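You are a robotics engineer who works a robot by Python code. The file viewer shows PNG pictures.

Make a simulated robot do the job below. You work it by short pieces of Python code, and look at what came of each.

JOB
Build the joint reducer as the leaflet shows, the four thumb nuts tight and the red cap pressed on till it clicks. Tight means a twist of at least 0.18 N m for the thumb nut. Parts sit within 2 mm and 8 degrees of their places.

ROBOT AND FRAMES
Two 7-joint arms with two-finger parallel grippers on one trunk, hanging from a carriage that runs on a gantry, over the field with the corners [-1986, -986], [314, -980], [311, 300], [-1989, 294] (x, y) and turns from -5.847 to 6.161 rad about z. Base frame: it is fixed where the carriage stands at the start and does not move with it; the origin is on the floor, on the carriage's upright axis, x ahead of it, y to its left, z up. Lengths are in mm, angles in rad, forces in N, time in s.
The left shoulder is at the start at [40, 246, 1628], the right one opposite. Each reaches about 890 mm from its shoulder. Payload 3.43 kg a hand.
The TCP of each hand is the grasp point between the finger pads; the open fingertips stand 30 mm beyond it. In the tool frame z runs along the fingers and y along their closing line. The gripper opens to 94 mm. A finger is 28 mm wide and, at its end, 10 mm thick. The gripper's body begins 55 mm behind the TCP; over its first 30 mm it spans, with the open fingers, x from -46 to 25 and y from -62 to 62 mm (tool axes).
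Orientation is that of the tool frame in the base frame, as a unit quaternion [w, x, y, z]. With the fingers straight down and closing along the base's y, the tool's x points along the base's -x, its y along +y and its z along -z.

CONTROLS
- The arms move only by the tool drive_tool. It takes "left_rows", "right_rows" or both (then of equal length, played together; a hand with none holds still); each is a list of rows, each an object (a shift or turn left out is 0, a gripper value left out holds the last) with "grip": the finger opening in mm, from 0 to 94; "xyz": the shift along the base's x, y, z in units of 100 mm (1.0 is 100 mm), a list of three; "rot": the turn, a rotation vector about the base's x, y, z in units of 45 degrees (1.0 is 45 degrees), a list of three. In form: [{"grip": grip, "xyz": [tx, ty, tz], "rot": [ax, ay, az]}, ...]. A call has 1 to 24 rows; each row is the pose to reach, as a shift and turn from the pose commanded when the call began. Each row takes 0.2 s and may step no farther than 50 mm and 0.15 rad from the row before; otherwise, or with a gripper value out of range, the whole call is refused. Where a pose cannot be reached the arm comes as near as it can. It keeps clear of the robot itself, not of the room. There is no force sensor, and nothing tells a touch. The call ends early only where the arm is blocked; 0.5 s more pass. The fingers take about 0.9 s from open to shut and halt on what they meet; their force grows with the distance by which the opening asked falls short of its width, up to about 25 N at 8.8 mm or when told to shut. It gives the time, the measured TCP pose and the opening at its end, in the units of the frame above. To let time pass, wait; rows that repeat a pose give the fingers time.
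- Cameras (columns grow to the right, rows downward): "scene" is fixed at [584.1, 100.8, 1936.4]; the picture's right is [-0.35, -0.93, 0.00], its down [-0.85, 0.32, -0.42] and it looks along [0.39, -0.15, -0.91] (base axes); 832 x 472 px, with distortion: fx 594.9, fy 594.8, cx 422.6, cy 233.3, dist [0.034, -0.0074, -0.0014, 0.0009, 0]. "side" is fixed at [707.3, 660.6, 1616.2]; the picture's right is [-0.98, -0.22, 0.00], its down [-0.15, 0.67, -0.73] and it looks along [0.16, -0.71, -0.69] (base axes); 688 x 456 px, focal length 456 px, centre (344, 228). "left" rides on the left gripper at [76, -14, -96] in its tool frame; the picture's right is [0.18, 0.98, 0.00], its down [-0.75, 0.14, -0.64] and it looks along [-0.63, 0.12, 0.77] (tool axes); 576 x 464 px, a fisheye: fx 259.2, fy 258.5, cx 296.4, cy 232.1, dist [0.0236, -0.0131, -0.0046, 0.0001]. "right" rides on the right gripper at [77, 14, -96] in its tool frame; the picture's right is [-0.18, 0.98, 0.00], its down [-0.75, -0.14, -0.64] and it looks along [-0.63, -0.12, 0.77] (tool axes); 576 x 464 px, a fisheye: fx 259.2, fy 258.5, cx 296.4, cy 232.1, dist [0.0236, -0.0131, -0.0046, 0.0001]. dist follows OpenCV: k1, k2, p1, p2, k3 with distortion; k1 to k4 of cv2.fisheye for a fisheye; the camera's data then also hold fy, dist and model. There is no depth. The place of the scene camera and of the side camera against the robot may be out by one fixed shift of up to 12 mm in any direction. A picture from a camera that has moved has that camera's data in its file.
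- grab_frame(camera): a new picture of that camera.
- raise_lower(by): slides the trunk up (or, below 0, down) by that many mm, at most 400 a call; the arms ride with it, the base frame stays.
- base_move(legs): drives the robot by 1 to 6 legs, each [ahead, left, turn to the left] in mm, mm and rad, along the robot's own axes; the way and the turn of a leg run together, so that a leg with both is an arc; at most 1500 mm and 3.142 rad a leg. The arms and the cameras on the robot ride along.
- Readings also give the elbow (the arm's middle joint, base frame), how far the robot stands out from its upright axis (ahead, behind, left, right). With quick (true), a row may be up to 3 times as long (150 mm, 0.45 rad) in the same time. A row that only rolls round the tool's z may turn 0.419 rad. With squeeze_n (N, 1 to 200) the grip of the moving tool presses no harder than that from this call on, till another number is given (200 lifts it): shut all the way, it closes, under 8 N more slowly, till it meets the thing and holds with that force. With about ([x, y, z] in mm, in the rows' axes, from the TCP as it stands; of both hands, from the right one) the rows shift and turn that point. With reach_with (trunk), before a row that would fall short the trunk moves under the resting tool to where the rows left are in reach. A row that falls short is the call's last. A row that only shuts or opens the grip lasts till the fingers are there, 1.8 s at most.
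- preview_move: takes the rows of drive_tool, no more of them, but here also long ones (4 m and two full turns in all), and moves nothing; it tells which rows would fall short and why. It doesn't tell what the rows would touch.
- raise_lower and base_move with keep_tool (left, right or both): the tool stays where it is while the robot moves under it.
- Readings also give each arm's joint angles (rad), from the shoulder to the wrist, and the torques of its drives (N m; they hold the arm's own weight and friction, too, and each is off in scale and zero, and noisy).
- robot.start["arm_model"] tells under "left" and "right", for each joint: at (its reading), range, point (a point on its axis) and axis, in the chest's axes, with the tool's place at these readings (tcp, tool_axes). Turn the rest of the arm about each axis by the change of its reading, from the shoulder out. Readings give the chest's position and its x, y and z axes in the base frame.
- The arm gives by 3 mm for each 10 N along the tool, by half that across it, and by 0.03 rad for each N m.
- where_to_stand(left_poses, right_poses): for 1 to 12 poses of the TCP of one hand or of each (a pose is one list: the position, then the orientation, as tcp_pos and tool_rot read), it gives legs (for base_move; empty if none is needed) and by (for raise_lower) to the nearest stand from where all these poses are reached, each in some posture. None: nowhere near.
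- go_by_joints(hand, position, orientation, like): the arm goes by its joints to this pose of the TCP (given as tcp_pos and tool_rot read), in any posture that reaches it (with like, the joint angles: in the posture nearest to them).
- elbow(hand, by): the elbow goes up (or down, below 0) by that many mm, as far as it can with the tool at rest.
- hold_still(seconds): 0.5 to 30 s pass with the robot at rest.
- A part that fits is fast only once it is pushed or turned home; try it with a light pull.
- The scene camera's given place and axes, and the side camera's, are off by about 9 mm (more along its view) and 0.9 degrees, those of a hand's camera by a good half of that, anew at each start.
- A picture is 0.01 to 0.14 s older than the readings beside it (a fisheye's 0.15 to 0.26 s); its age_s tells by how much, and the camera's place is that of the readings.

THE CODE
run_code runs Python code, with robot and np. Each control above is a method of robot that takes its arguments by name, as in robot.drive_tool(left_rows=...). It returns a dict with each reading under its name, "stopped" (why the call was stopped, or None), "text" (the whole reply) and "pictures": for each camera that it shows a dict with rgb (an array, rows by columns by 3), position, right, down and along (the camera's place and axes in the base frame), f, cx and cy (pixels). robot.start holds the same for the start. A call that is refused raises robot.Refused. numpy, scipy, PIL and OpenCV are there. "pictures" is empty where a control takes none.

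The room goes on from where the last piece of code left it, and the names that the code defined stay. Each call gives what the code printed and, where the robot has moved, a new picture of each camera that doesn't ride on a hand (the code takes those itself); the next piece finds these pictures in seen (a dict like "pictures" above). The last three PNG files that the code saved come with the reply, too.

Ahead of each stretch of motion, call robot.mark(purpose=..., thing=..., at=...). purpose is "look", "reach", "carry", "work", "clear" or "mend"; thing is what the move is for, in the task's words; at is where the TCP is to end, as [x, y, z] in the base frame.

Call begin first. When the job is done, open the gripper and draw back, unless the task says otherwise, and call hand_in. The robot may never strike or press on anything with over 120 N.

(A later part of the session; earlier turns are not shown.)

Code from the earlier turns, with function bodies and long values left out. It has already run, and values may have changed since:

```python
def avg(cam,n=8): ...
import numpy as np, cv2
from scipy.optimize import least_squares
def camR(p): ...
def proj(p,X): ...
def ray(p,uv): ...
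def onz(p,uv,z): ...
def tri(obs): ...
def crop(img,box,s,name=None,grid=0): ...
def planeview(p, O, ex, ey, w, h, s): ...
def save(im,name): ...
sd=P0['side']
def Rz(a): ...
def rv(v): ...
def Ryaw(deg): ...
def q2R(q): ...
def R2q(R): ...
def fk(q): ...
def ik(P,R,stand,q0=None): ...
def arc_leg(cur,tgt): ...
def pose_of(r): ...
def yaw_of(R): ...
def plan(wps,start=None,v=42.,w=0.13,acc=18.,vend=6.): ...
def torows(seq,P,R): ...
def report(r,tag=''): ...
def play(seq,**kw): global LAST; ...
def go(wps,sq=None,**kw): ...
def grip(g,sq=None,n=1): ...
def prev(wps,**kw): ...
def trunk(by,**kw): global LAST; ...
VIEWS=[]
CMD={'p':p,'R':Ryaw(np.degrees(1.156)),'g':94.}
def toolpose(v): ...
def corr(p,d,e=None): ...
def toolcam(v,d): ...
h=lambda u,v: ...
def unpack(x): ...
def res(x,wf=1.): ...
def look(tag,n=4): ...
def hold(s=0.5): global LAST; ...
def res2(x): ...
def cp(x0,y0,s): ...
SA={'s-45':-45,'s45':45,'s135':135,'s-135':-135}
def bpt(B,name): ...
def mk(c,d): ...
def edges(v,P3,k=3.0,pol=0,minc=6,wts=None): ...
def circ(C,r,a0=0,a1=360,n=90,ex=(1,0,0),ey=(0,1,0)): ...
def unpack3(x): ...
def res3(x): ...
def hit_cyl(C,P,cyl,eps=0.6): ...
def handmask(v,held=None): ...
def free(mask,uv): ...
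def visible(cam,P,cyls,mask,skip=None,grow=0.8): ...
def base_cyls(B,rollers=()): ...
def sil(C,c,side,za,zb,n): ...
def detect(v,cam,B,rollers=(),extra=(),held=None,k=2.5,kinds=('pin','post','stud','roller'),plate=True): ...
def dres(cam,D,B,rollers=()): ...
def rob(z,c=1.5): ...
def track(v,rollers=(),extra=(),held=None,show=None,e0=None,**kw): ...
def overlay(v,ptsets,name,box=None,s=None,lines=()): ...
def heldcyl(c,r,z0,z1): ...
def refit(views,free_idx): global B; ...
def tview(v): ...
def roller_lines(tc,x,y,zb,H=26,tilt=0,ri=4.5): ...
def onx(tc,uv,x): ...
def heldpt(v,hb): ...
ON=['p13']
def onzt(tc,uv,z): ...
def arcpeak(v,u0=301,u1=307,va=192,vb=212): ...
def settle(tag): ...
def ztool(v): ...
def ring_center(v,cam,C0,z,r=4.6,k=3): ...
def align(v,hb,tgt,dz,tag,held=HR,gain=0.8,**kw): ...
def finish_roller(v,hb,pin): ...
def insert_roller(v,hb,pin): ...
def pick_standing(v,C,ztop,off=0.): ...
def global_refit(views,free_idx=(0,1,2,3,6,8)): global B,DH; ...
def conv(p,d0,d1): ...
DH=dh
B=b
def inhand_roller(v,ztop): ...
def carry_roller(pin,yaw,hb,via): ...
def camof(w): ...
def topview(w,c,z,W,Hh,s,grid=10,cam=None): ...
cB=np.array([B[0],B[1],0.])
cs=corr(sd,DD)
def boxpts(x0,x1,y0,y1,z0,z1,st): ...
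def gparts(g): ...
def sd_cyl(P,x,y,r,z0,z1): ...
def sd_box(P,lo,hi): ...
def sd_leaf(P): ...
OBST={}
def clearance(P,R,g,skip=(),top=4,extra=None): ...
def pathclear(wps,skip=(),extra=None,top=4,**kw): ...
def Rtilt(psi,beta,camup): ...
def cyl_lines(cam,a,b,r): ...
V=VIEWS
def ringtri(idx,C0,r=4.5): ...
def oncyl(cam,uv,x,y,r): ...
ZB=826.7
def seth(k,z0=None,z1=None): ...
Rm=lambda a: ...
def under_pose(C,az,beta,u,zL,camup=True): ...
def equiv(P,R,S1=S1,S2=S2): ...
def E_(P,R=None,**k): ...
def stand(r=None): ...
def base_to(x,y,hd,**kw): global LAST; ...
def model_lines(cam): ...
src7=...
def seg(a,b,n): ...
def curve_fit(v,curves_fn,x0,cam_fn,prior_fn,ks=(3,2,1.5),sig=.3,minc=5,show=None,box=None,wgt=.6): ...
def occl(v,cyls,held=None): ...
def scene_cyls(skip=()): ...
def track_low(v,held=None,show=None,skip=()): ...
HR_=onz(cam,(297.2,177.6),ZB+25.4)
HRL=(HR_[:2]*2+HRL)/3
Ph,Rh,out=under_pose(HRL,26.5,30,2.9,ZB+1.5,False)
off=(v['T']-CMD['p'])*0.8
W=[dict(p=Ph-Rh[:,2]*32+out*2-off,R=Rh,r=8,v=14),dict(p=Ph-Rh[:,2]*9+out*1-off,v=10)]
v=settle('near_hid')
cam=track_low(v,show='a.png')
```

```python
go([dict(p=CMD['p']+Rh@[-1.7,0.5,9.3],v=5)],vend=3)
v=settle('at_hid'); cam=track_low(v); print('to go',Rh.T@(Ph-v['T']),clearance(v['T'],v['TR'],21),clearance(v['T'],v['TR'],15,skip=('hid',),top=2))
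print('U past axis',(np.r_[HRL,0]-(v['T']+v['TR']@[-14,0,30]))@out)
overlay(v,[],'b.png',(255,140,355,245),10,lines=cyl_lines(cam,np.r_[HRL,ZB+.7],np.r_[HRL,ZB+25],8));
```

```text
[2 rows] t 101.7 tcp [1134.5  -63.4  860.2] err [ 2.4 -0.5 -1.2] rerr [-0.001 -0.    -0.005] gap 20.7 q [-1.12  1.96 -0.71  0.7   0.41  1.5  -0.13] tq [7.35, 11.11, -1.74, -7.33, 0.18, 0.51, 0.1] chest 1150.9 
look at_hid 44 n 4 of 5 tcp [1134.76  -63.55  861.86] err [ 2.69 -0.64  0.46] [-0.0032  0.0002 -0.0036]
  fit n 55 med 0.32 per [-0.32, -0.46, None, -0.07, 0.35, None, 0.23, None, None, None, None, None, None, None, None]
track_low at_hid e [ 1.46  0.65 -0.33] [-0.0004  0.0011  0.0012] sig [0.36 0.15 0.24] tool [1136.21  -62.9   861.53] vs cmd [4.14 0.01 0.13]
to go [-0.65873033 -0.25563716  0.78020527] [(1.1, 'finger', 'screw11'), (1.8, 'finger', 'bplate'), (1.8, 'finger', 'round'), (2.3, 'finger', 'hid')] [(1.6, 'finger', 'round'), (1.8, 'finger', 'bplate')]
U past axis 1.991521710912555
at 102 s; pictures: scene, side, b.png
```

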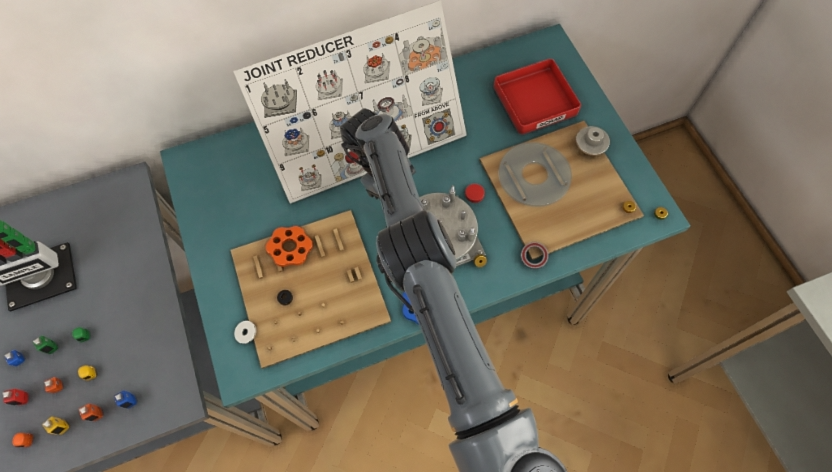

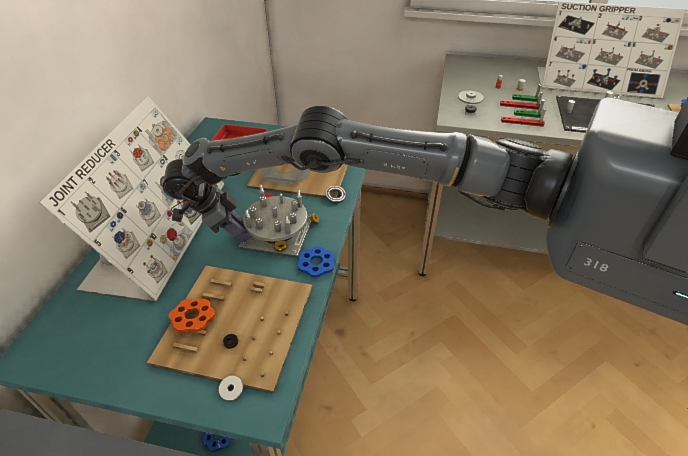

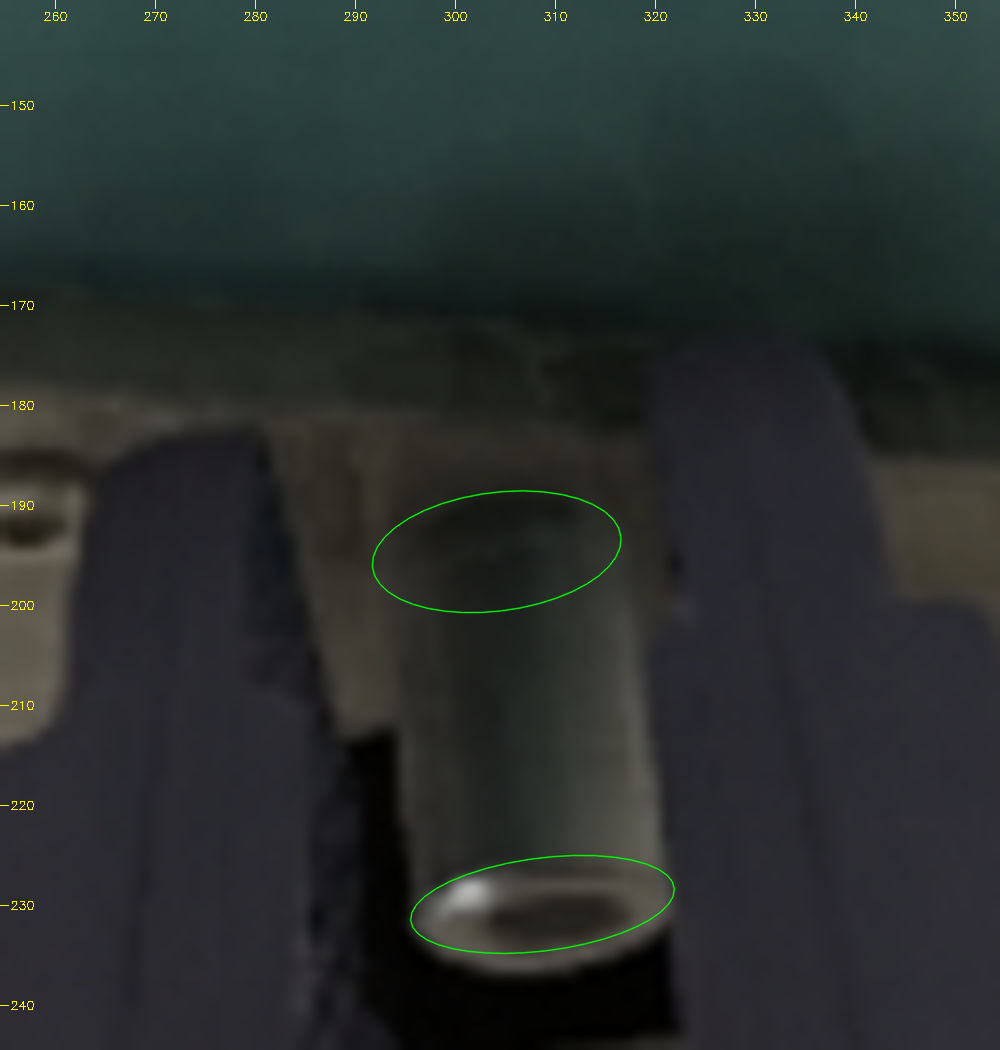

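```python
go([dict(p=CMD['p']-out*1.8+[0,0,-0.5],v=4)],vend=3)
grip(0)
v=look('held_hid'); cam=track_low(v); print(clearance(v['T'],v['TR'],15,skip=('hid',),top=2))
print('U past axis',(np.r_[HRL,0]-(v['T']+v['TR']@[-14,0,30]))@out); vhh=v
overlay(v,[],'b.png',(255,140,355,245),10,lines=cyl_lines(cam,np.r_[HRL,ZB+.7],np.r_[HRL,ZB+25],8));
```

```text
[1 rows] t 102.9 tcp [1132.4  -64.2  861.3] err [ 1.9 -0.5  0.4] rerr [-0.002 -0.001 -0.003] gap 20.7 q [-1.11  1.97 -0.72  0.71  0.42  1.5  -0.13] tq [7.03, 11.65, -2.57, -7.23, 0.16, 0.58, 0.07] chest 1150.9 
[1 rows] t 103.6 tcp [1132.5  -64.1  861.4] err [ 2.  -0.4  0.5] rerr [-0.001 -0.    -0.005] gap 14.8 q [-1.11  1.97 -0.72  0.71  0.42  1.5  -0.13] tq [7.16, 11.18, -2.27, -7.58, 0.12, 0.57, 0.11] chest 1150.9 
look held_hid 45 n 4 of 5 tcp [1132.91  -63.61  861.63] err [2.45 0.11 0.73] [-0.0006  0.0017 -0.0057]
  fit n 61 med 0.27 per [-0.27, -0.55, None, -0.08, 0.56, None, 0.06, None, None, None, None, None, None, None, None]
track_low held_hid e [ 1.79  0.31 -0.2 ] [0.0002 0.0015 0.0016] sig [0.37 0.14 0.25] tool [1134.69  -63.3   861.43] vs cmd [4.23 0.42 0.54]
[(0.4, 'finger', 'round'), (1.8, 'finger', 'bplate')]
U past axis 3.5344887833129164
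at 104 s; pictures: scene, side, b.png
```

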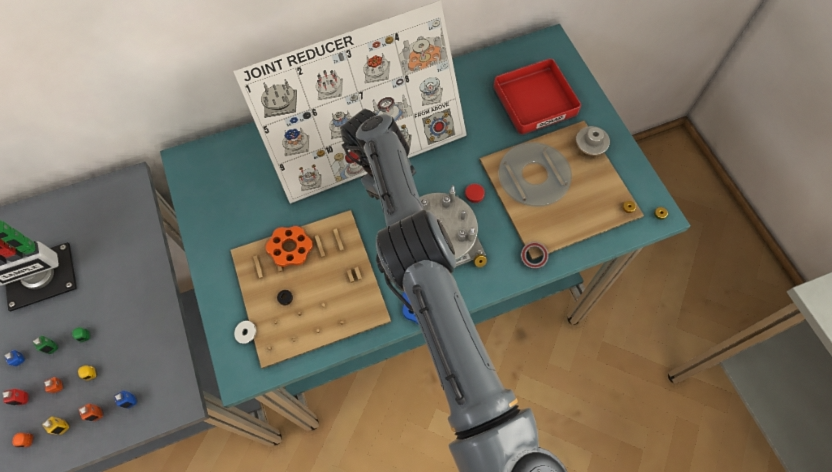

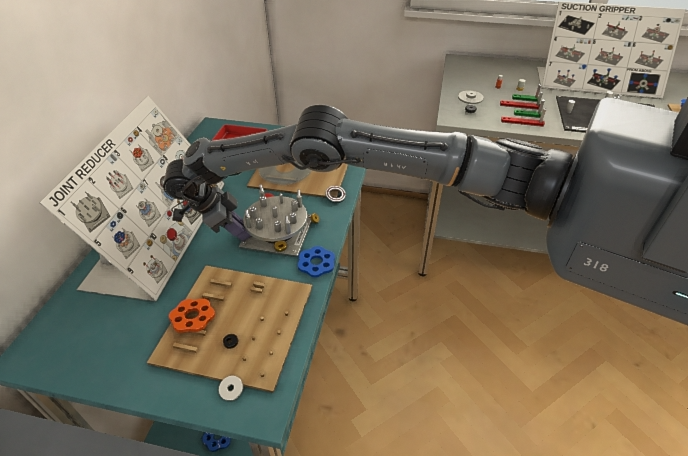

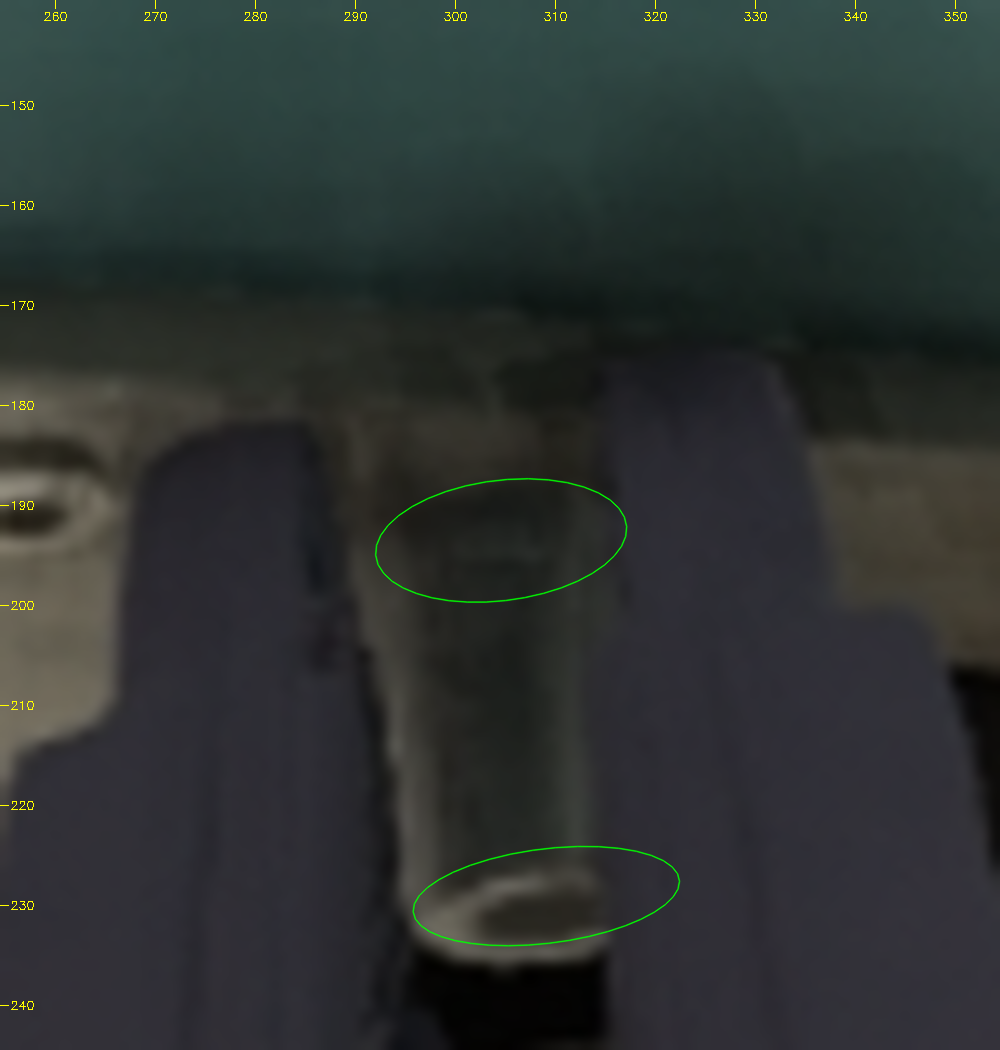

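```python
hb=v['TR'].T@(np.r_[HRL,827.2]-v['T']); hb[1]=-0.3; axt=v['TR'].T@np.array([0,0,-1.]); axt[1]=0; axt/=np.linalg.norm(axt); ht=hb-25.8*axt; print(hb,axt,ht)
Hpts=np.concatenate([circ(c_,8,n=20,ex=[0,1,0],ey=np.cross(axt,[0,1,0])) for c_ in(ht,hb)])
d1=out*6+[0,0,2.6]; d2=np.array([10.,25,7])
print(pathclear([dict(p=v['T']+d1*.7,v=2,r=2),dict(p=v['T']+d2-[2,0,0],v=2,r=0),dict(p=v['T']+d2+[-2,0,140])],start=(v['T'],v['TR'],15),skip=('hid','bplate'),extra=Hpts,top=6),clearance(v['T']+d2,v['TR'],15,skip=[k for k in OBST if k!='leaf'],top=1))
W=[dict(p=CMD['p']+d1,v=5,r=2),dict(p=CMD['p']+d2,v=9)]; prev(W)
robot.mark(purpose='carry',thing='roller',at=(bpt(B,'p-90:b')+[0,-21,38]).tolist())
go(W,vend=4); del OBST['hid']
v=settle('out_hid'); cam=track_low(v,held=Hpts); print(clearance(v['T'],v['TR'],15,extra=Hpts),pathclear([dict(p=v['T']+[0,0,140])],start=(v['T'],v['TR'],15),extra=Hpts))
overlay(v,[],'b.png',(255,140,355,245),10,lines=cyl_lines(tview(v),ht,hb,8));
```

```text
[-3.23715163 -0.3        41.47734873] [0.50264967 0.         0.8644902 ] [-16.2055131   -0.3         19.17350151]
[(1.4, 0, 'finger', 'round'), (2.7, 9, 'held', 'screw11'), (3.7, 0, 'finger', 'screw11'), (4.5, 11, 'held', 'round'), (7.7, 0, 'held', 'table'), (8.5, 15, 'held', 's45')] [(11.0, 'cam', 'leaf')]
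4 rows: every row is in reach
[4 rows] t 104.9 tcp [1141.2  -39.4  866.9] err [ 0.7 -0.7 -1. ] rerr [-0.002 -0.001 -0.003] gap 14.8 q [-1.17  2.01 -0.6   0.68  0.1   1.54 -0.36] tq [8.79, 10.4, -2.19, -7.45, 0.09, 0.46, 0.16] chest 1153.2 
look out_hid 46 n 4 of 5 tcp [1141.35  -40.2   867.65] err [ 0.89 -1.49 -0.24] [-0.0019 -0.0003 -0.0044]
  fit n 58 med 0.2 per [0.15, 0.0, None, 0.07, 0.26, None, None, 0.18, None, None, None, None, None, None, None]
track_low out_hid e [ 0.88 -0.61 -0.65] [-0.0001  0.0001  0.0005] sig [0.41 0.46 0.21] tool [1142.23  -40.81  867.  ] vs cmd [ 1.77 -2.1  -0.89]
[(2.7, 'held', 'screw11'), (5.6, 'held', 'round'), (6.0, 'held', 'bplate'), (9.6, 'finger', 'bplate')] [(2.8, 0, 'held', 'round'), (4.9, 0, 'finger', 'round'), (7.1, 0, 'held', 's45'), (8.7, 0, 'held', 'screw11')]
at 105 s; pictures: scene, side, b.png
```

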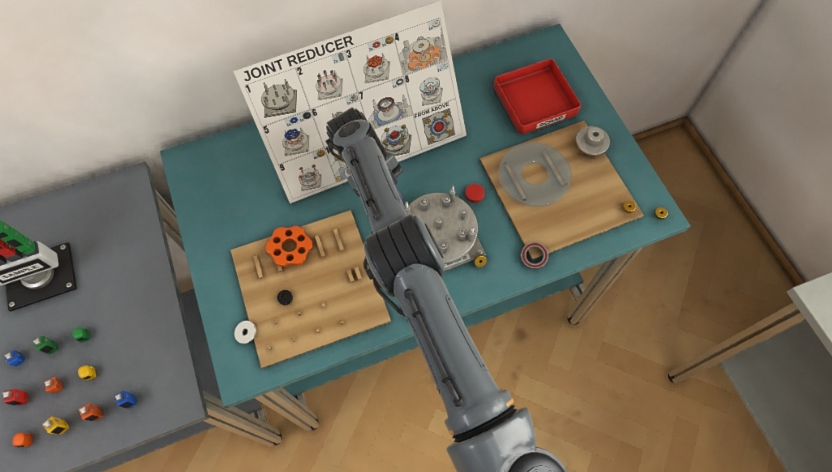

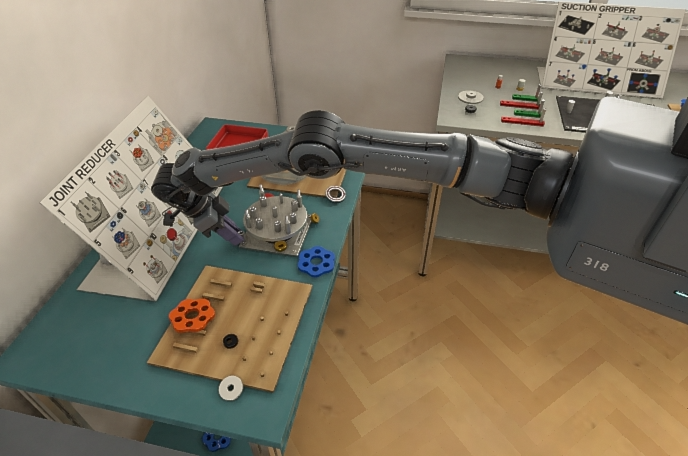

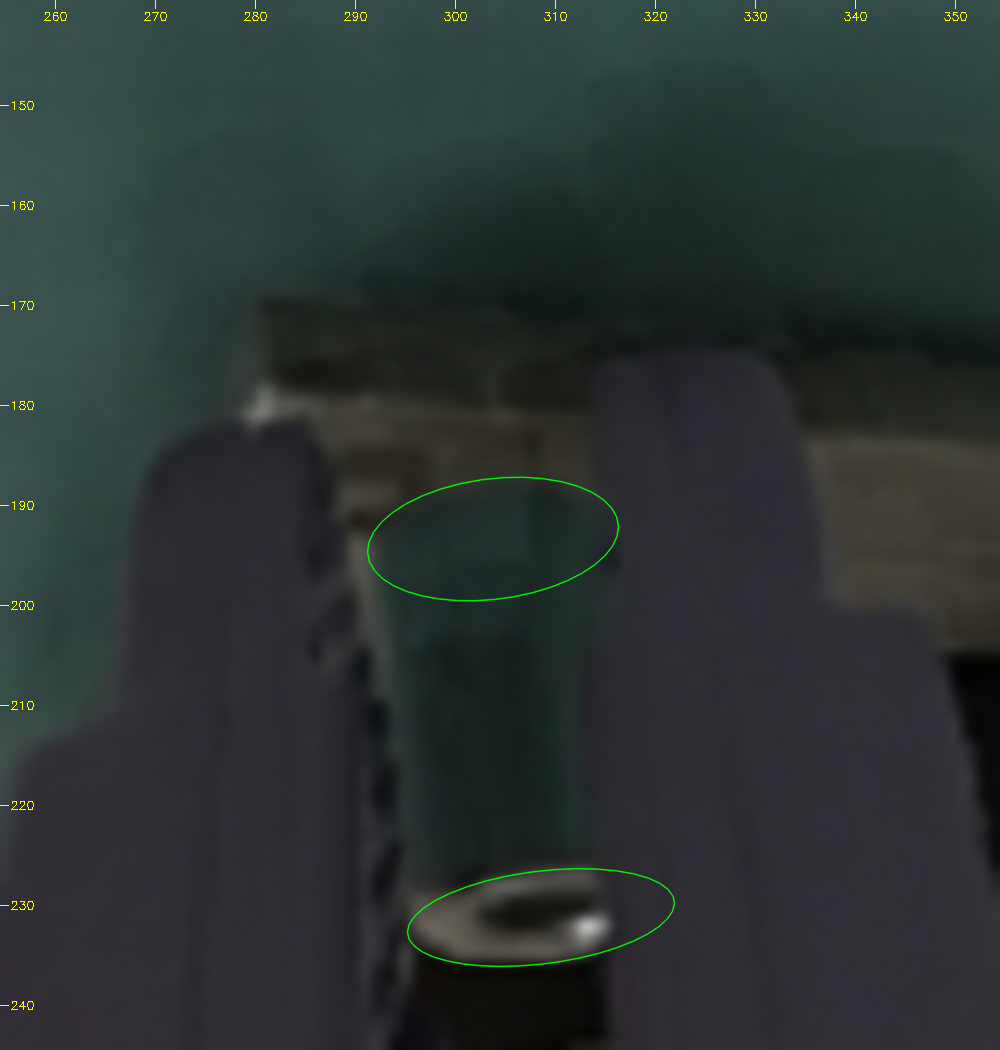

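```python
trunk(144)
pin='p-90'; beta=np.degrees(np.arctan2(axt[0],axt[2])); Rq=Rtilt(92,beta,False); print(Rq@axt)
P=bpt(B,pin+':t')+[0,0,4]-Rq@hb
W=[dict(p=P+[0,-2,45],R=Rq,r=16),dict(p=P,v=14)]; prev(W,w=.145); print(pathclear(W,extra=Hpts,w=.145),clearance(P-[0,0,30],Rq,23,skip=(pin,)))
go(W,w=.145)
v=settle('hov_'+pin); cam=track(v,rollers=ON,held=Hpts,show='a.png'); print('miss',heldpt(v,hb)-bpt(B,pin+':t')); ea=v['e']
cam=track_low(v,held=Hpts,show='c.png'); print('miss',heldpt(v,hb)-bpt(B,pin+':t'))
overlay(v,[],'b.png',(255,140,355,245),10,lines=cyl_lines(tview(v),ht,hb,8)+cyl_lines(cam,bpt(B,pin+':b'),bpt(B,pin+':t'),4));
```

```text
trunk t 107.7 tcp [1142.1  -39.2 1011.6] err [ 1.6 -0.5 -0.3] rerr [ 0.002  0.    -0.004] gap 14.8 q [-1.16  2.01 -0.61  0.68  0.09  1.54 -0.37] tq [8.68, 10.85, -2.35, -7.6, -0.03, 0.63, 0.04] chest 1293.8 
[-0.  0. -1.]
19 rows: every row is in reach
[(5.7, 18, 'held', 'p-90'), (13.0, 18, 'finger', 'p-90'), (29.5, 18, 'held', 'p-141'), (29.5, 18, 'held', 'p-39')] [(3.2, 'finger', 'round'), (16.9, 'finger', 'p-39'), (17.2, 'finger', 'p-141'), (20.9, 'finger', 's-135')]
[19 rows] t 112.6 tcp [1055.2 -184.6  939.8] err [ 1.9 -1.1  0.5] rerr [-0.005  0.007 -0.001] gap 14.7 q [ 1.62  2.18 -2.    1.05 -1.14  0.68  0.16] tq [-6.1, -0.26, 6.98, -1.09, 0.38, 0.49, 0.16] chest 1295.5 
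look hov_p-90 47 n 4 of 5 tcp [1056.12 -185.44  938.91] err [ 2.82 -1.94 -0.41] [-0.0015  0.009   0.0006]
track hov_p-90 e [ 0.09 -1.35  0.08] [-0.0003  0.0005 -0.001 ] n 199 med 0.24 tool [1056.21 -186.79  938.99]
miss [ 2.59142158 -3.35053327  3.63092443]
  fit n 171 med 0.3 per [-0.02, -0.29, 0.77, 0.24, -0.87, 0.63, None, -0.01, 0.03, None, None, None, None, 0.04, 0.06]
track_low hov_p-90 e [ 0.09 -1.58  0.6 ] [ 0.0039 -0.001  -0.0002] sig [0.14 0.16 0.16] tool [1056.21 -187.01  939.51] vs cmd [ 2.91 -3.51  0.19]
miss [ 2.62603833 -3.42883763  4.257578  ]
at 113 s; pictures: scene, side, a.png, c.png, b.png
```

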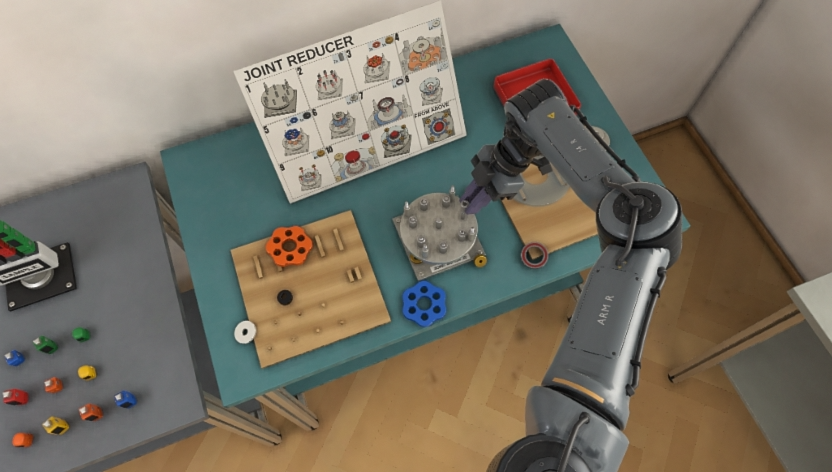

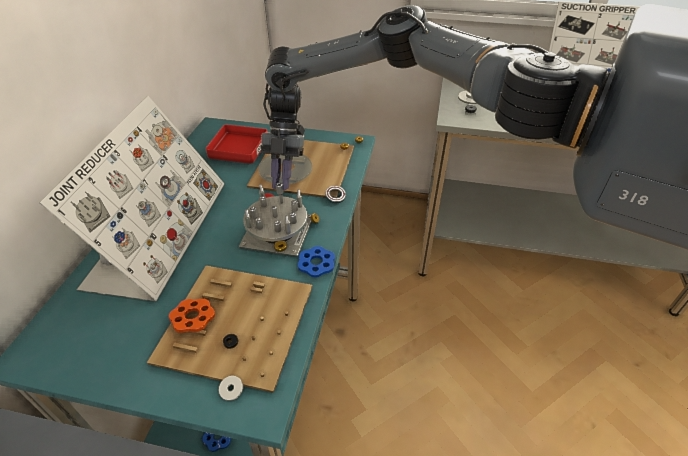

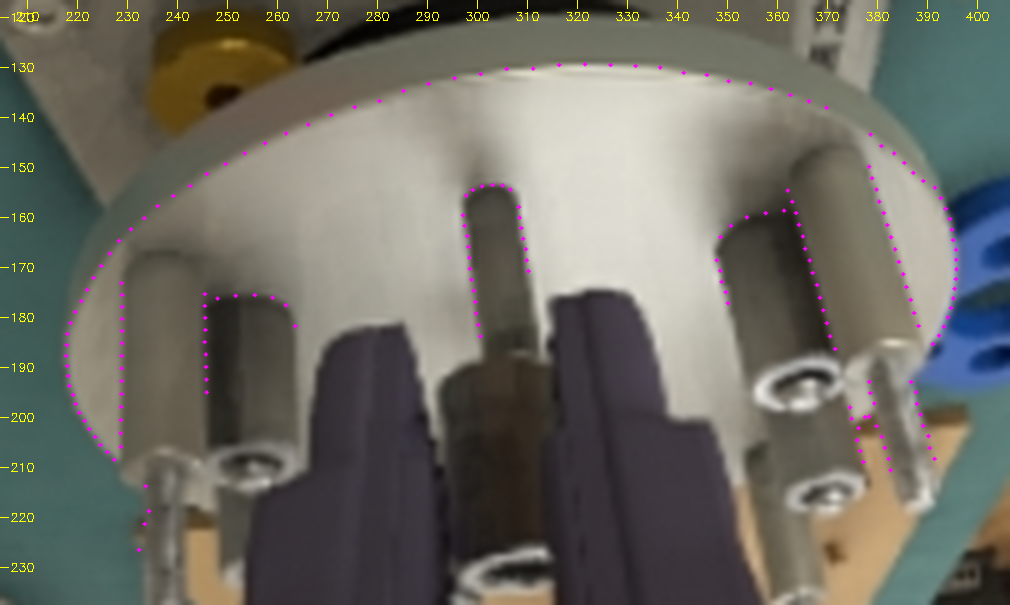

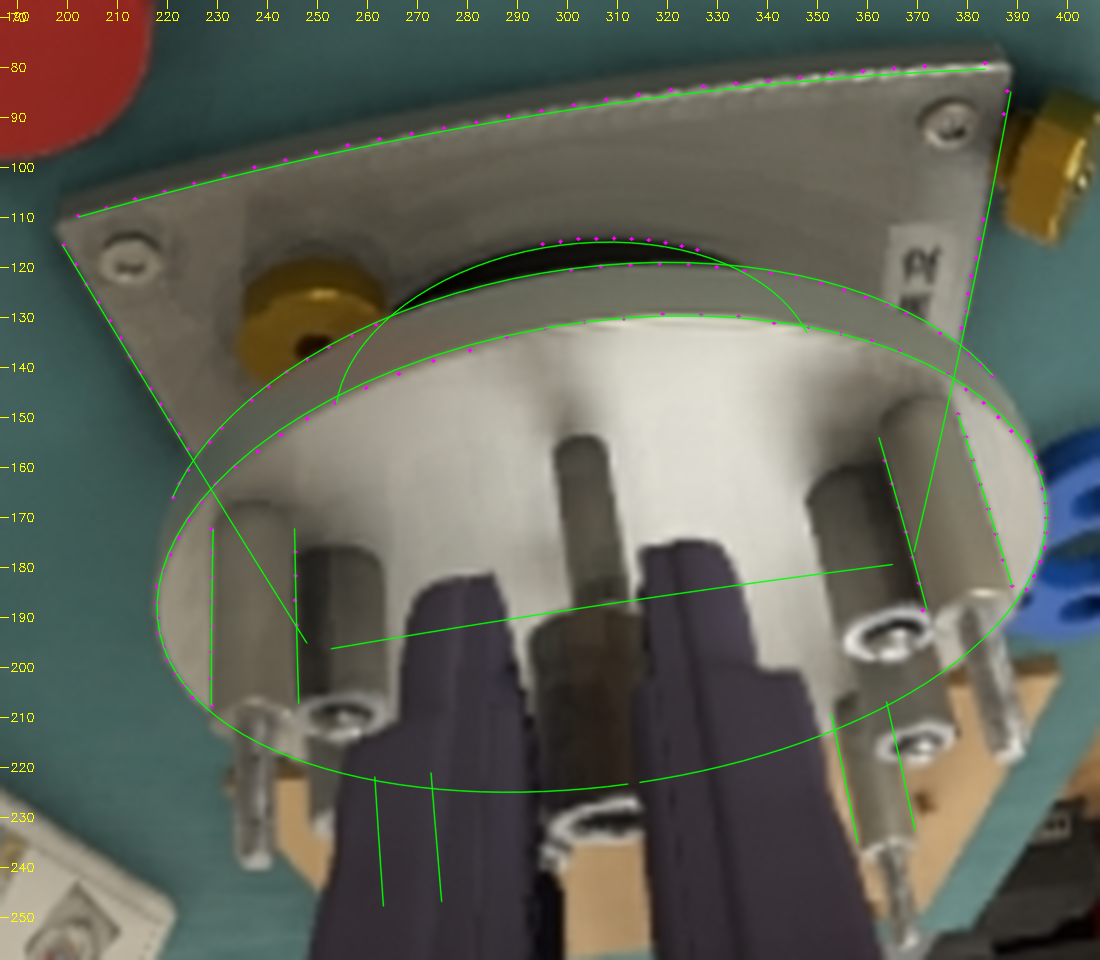

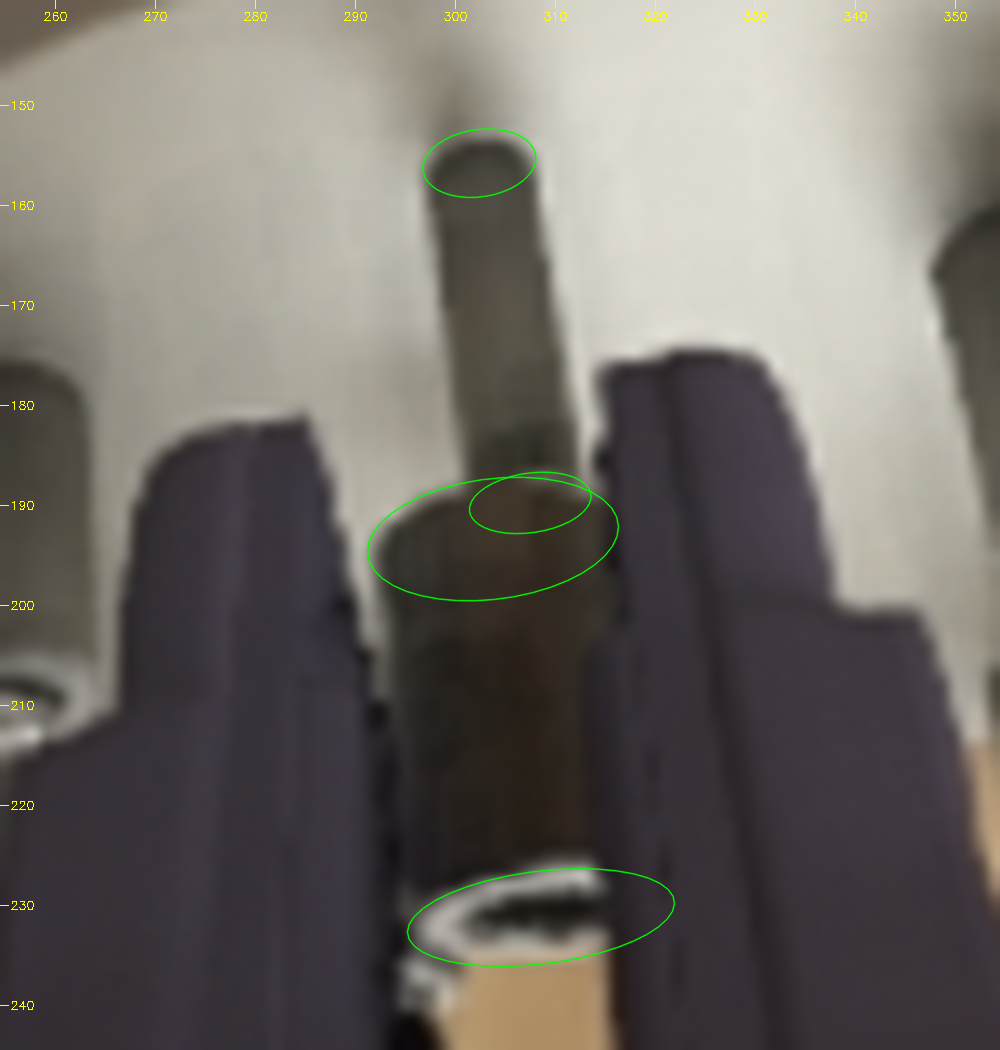

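```python
v,m=align(v,hb,bpt(B,pin+':t'),-1.5,'al_'+pin,held=Hpts,gain=0.95); cam=camof(v)
overlay(v,[],'b.png',(255,140,355,245),10,lines=cyl_lines(tview(v),ht,hb,8)+cyl_lines(cam,bpt(B,pin+':b'),bpt(B,pin+':t'),4));
```

```text
[1 rows] t 113.8 tcp [1051.8 -180.7  936.4] err [ 1.  -0.5 -1.4] rerr [-0.005  0.007 -0.001] gap 14.7 q [ 1.63  2.2  -2.    1.08 -1.14  0.66  0.17] tq [-6.98, -1.4, 6.87, -1.15, 0.36, 0.57, 0.06] chest 1295.5 
look al_p-90 48 n 4 of 5 tcp [1053.03 -181.69  937.27] err [ 2.22 -1.45 -0.55] [-0.002   0.0061 -0.0018]
track al_p-90 e [-0.28 -1.03 -0.41] [-0.0005  0.0018  0.0001] n 214 med 0.23 tool [1052.75 -182.72  936.86]
miss [-0.78  0.69  1.49]
at 114 s; pictures: scene, side, b.png
```

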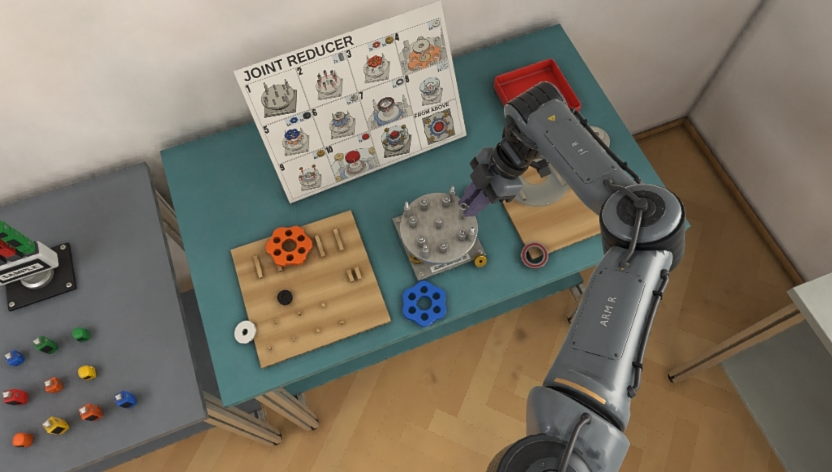

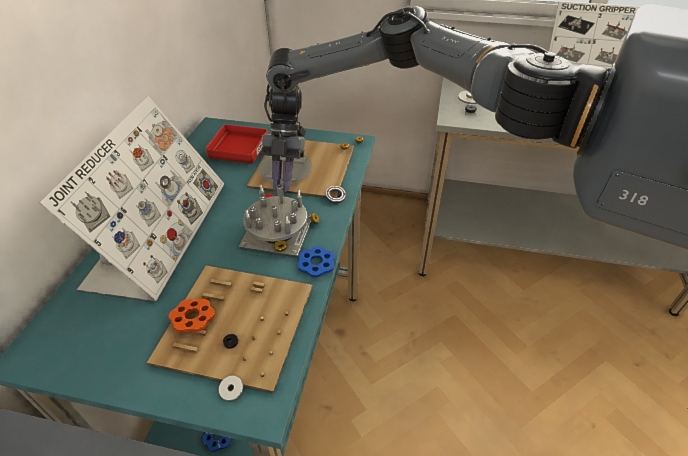

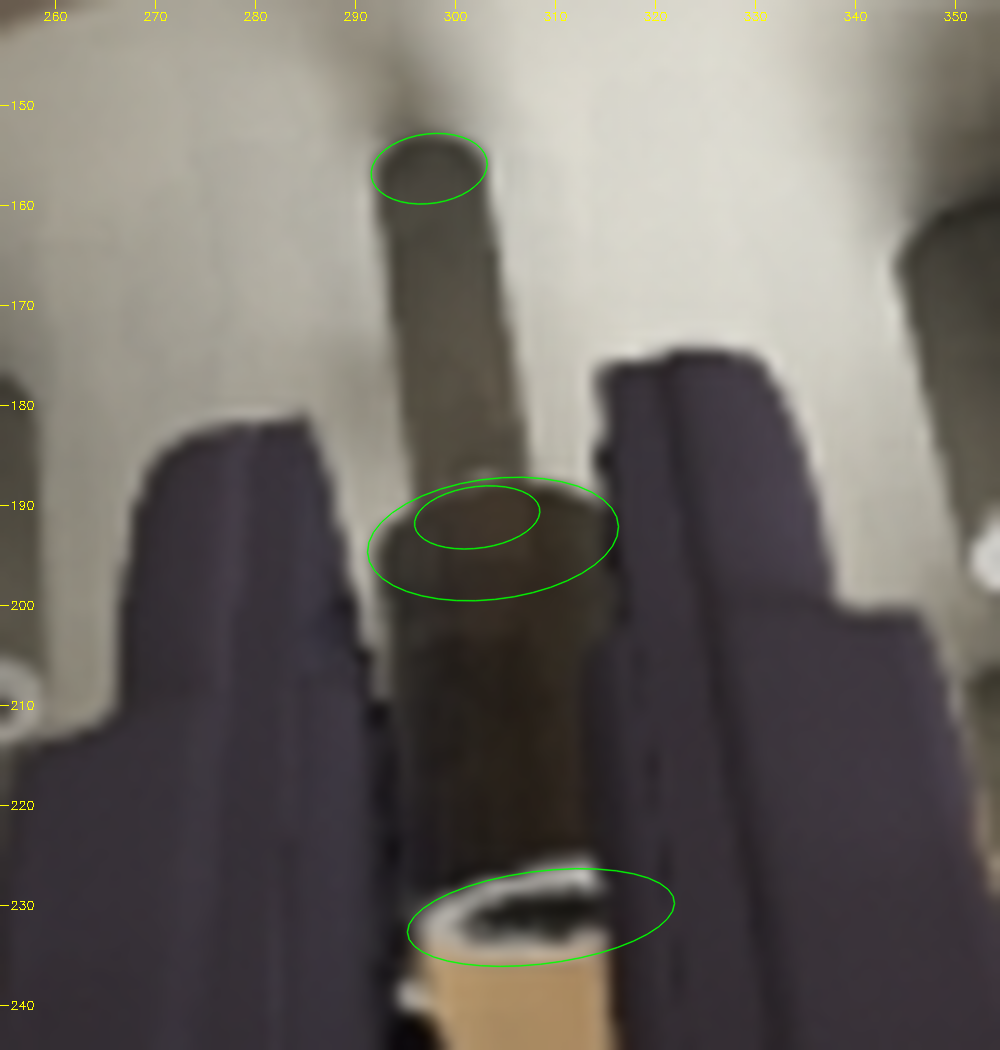

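```python
go([dict(p=CMD['p']+[0.7,-0.7,-2],v=4,r=1),dict(p=CMD['p']+[0.8,-0.8,-9],v=4)],vend=3)
v=look('in_'+pin); cam=track(v,rollers=ON,held=Hpts); m=heldpt(v,hb)-bpt(B,pin+':b'); print(m)
w0=VIEWS[-2]['rgbf'][200:237,294:315]; w1=v['rgbf'][200:237,294:315]; print(np.abs(w0-w1).mean())
overlay(v,[],'b.png',(255,140,355,245),10,lines=cyl_lines(tview(v),ht,hb,8)+cyl_lines(cam,bpt(B,pin+':b'),bpt(B,pin+':t'),4));
```

```text
[3 rows] t 115.1 tcp [1053.  -180.9  928.3] err [ 1.4  0.1 -0.5] rerr [-0.003  0.003 -0.002] gap 14.7 q [ 1.65  2.19 -2.03  1.06 -1.12  0.67  0.17] tq [-6.1, -1.14, 6.94, -0.91, 0.11, 0.76, 0.16] chest 1295.5 
look in_p-90 49 n 4 of 5 tcp [1054.62 -181.07  928.77] err [ 3.01 -0.02 -0.06] [-0.0012  0.0055 -0.0032]
track in_p-90 e [-1.12 -2.45  1.3 ] [-0.0004  0.003   0.0009] n 190 med 0.26 tool [1053.49 -183.51  930.07]
[-0.04522931 -0.06774133 22.71266308]
9.807057057057056
at 115 s; pictures: scene, side, b.png
```

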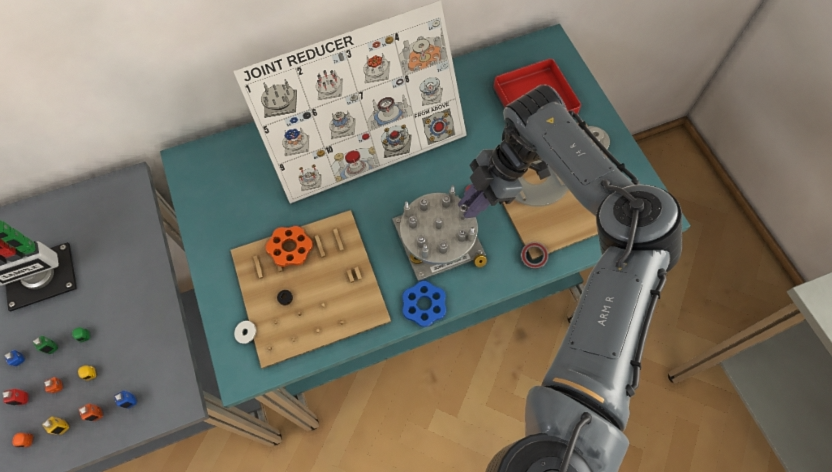

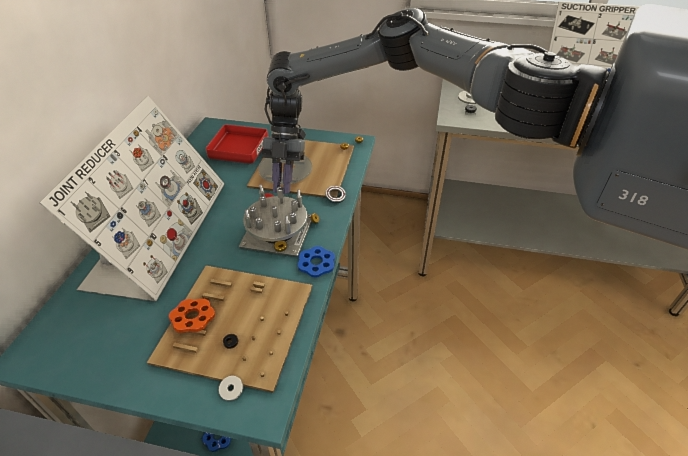

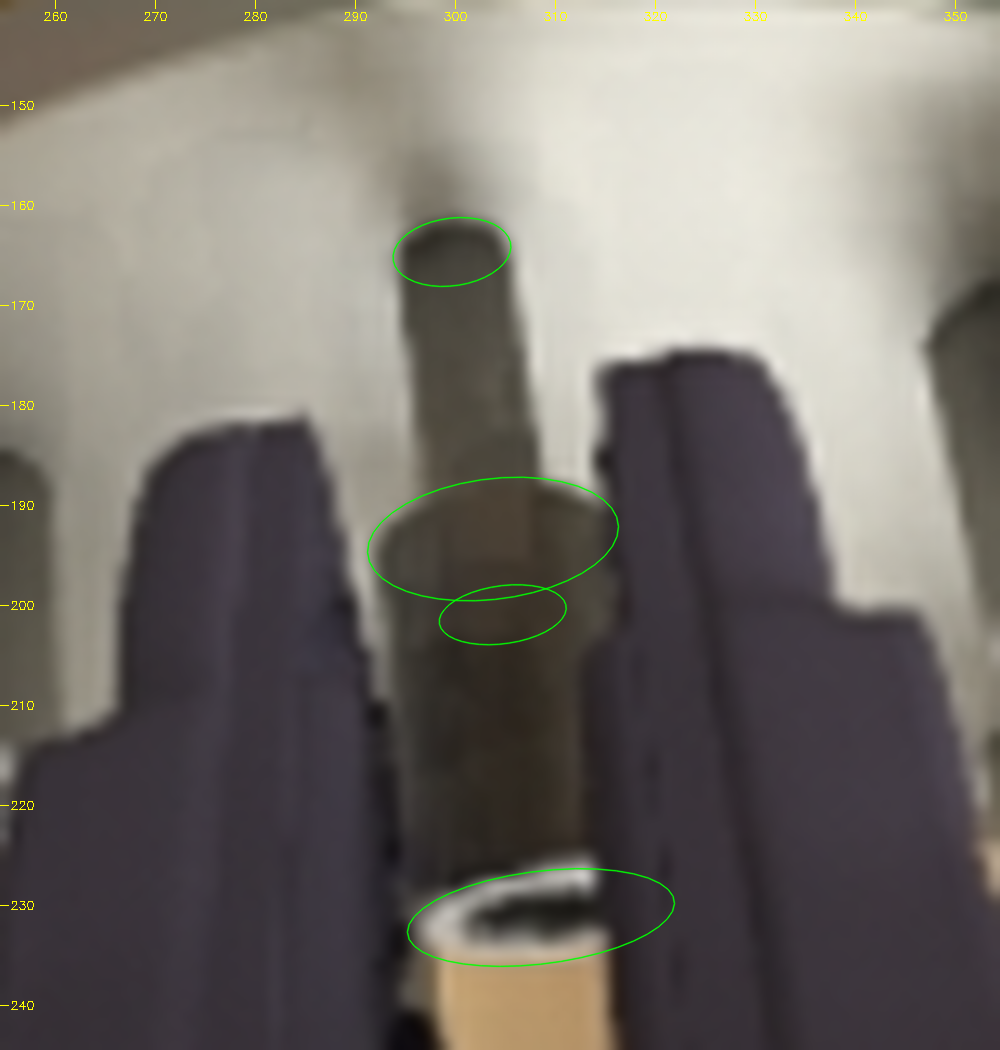

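```python
go([dict(p=CMD['p']+[0,0,-19.5],v=9)],vend=3)
grip(24); ON.append(pin); OBST[pin]=OBST[pin][:3]+(8,873,901)
v=look('rel_'+pin); vN=v; cam=track(v,rollers=ON); print(heldpt(v,hb)-bpt(B,pin+':b')); crop(v['rgb'],(170,60,430,280),5,'a.png',grid=10)
print((v['T']-CMD['p']).round(2))
```

```text
[3 rows] t 116.2 tcp [1052.2 -182.2  909.6] err [ 0.6 -1.2  0.3] rerr [-0.002  0.006  0.002] gap 14.7 q [ 1.7   2.17 -2.11  1.02 -1.08  0.68  0.16] tq [-5.7, -3.15, 6.62, -1.19, 0.39, 0.63, 0.09] chest 1295.5 
[1 rows] t 116.9 tcp [1052.2 -182.1  909.6] err [ 0.6 -1.1  0.3] rerr [-0.002  0.006  0.002] gap 23.6 q [ 1.7   2.17 -2.11  1.02 -1.08  0.68  0.16] tq [-6.15, -2.57, 6.54, -1.18, 0.36, 0.52, 0.1] chest 1295.5 
look rel_p-90 50 n 4 of 5 tcp [1054.39 -181.44  910.06] err [ 2.78 -0.4   0.74] [-0.0013  0.0061 -0.0006]
track rel_p-90 e [-0.61 -1.78  0.23] [-0.0024  0.0003  0.0004] n 128 med 0.21 tool [1053.77 -183.23  910.29]
[0.25910739 0.14828428 2.88486055]
[ 2.17 -2.18  0.97]
at 117 s; pictures: scene, side, a.png
```

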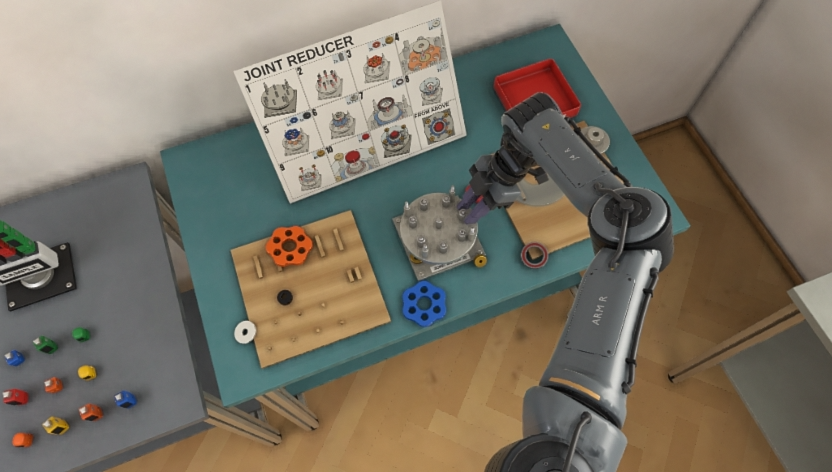

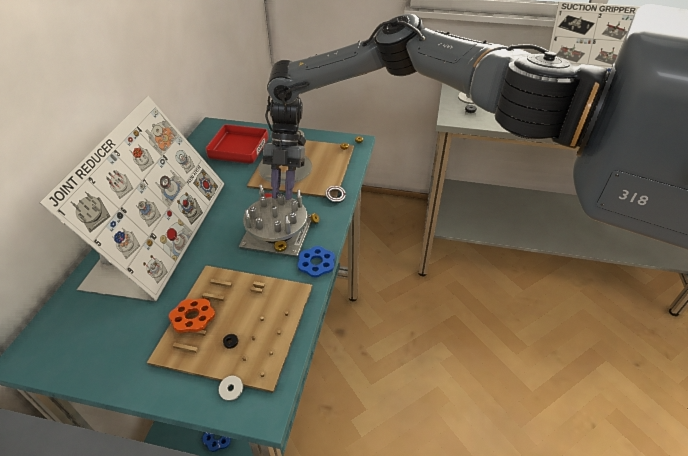

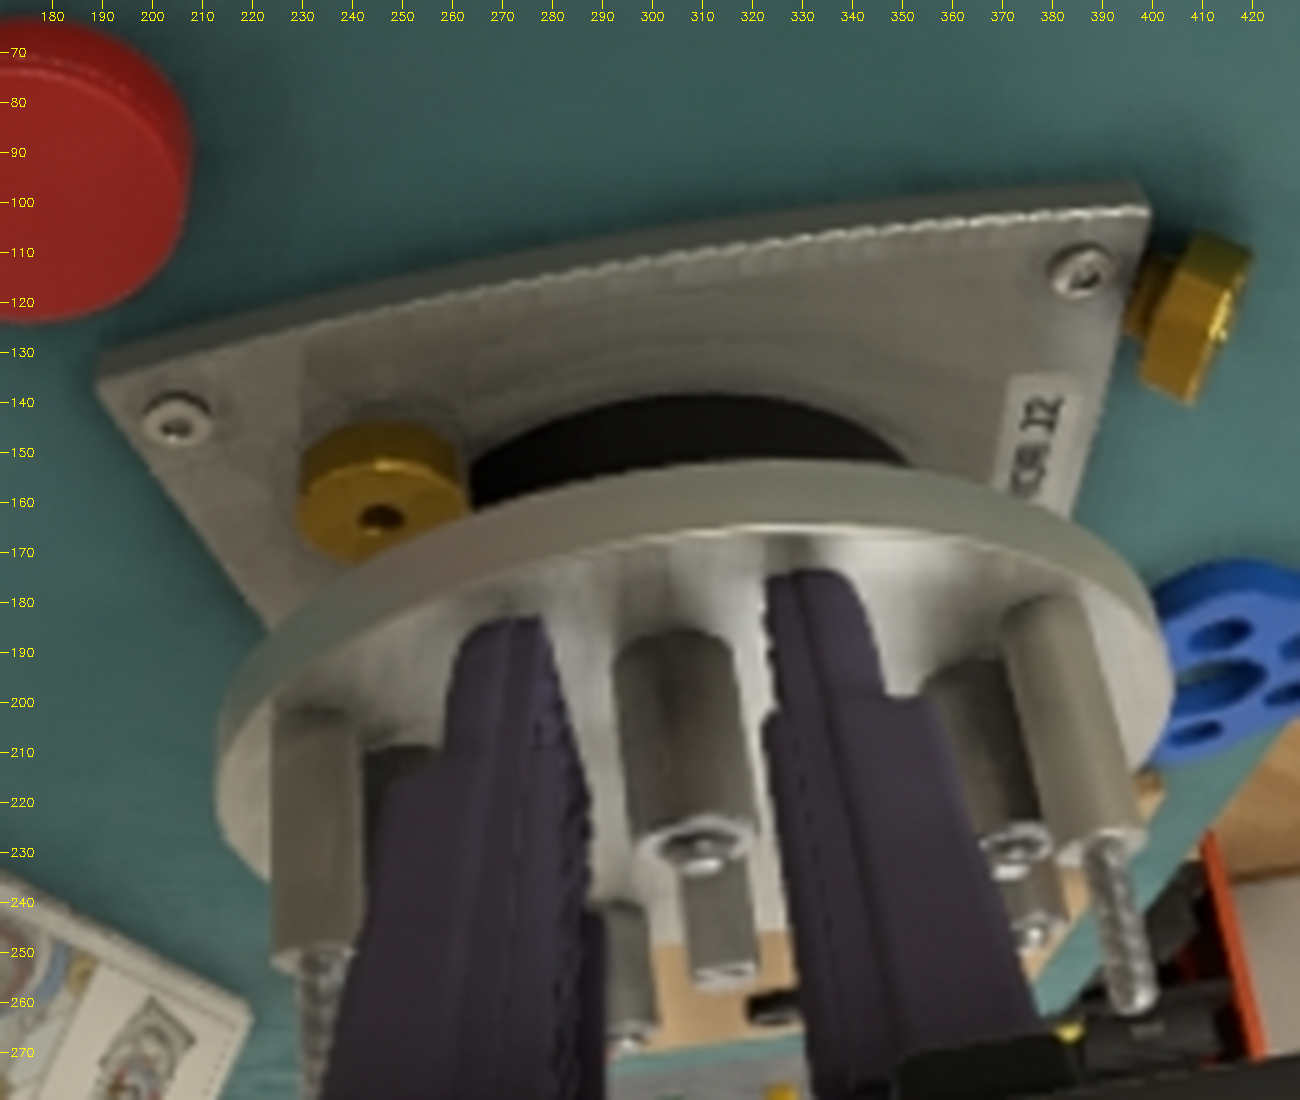

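```python
CMD['p']=CMD['p']+[1.3,-1.0,0.3]
print('n4',tri([(camof(V[43]),(389.7,223.2)),(camof(V[47]),(249.6,136.3)),(camof(V[50]),(245.8,163))]))
track_low(V[35],skip=('p167',))
ims=[topview(V[i],(1022,-52),836,60,60,7) for i in (8,14,30)]+[topview(V[1],(1022,-52),836,60,60,7,cam=corr(V[1],DH,np.array([-1,0,.6,0,.001,0]))),topview(V[42],(1022,-52),836,60,60,7),topview(sd,(1022,-52),836,60,60,7,cam=cs)]
save(np.vstack([np.hstack(ims[:3]),np.hstack(ims[3:])]),'a.png')
ims=[topview(V[i],(B[0],B[1]),905,36,36,12,grid=5) for i in (9,12,16,18,38,39)]
save(np.vstack([np.hstack(ims[:3]),np.hstack(ims[3:])]),'b.png')
ims=[topview(V[i],(1046,223.5),837,50,50,9,grid=5) for i in (2,5)]+[topview(V[1],(1046,223.5),837,50,50,9,grid=5)]
save(np.hstack(ims),'c.png')
```

```text
n4 (array([1092.05177831, -156.3589414 ,  841.09942236]), [array([-0.7,  0.6]), array([-0.4, -0.6]), array([-0.5,  0.1])])
  fit n 66 med 0.36 per [-0.05, -0.06, -0.25, None, None, -0.77, 0.09, None, None, None, None, 0.14, None, None, None]
track_low pre_rl e [ 0.08  0.77 -0.49] [0.0017 0.0006 0.0008] sig [0.59 0.33 0.23] tool [ 912.73 -124.82  877.86] vs cmd [ 1.92 -0.82  1.88]
at 117 s; pictures: a.png, b.png, c.png
```

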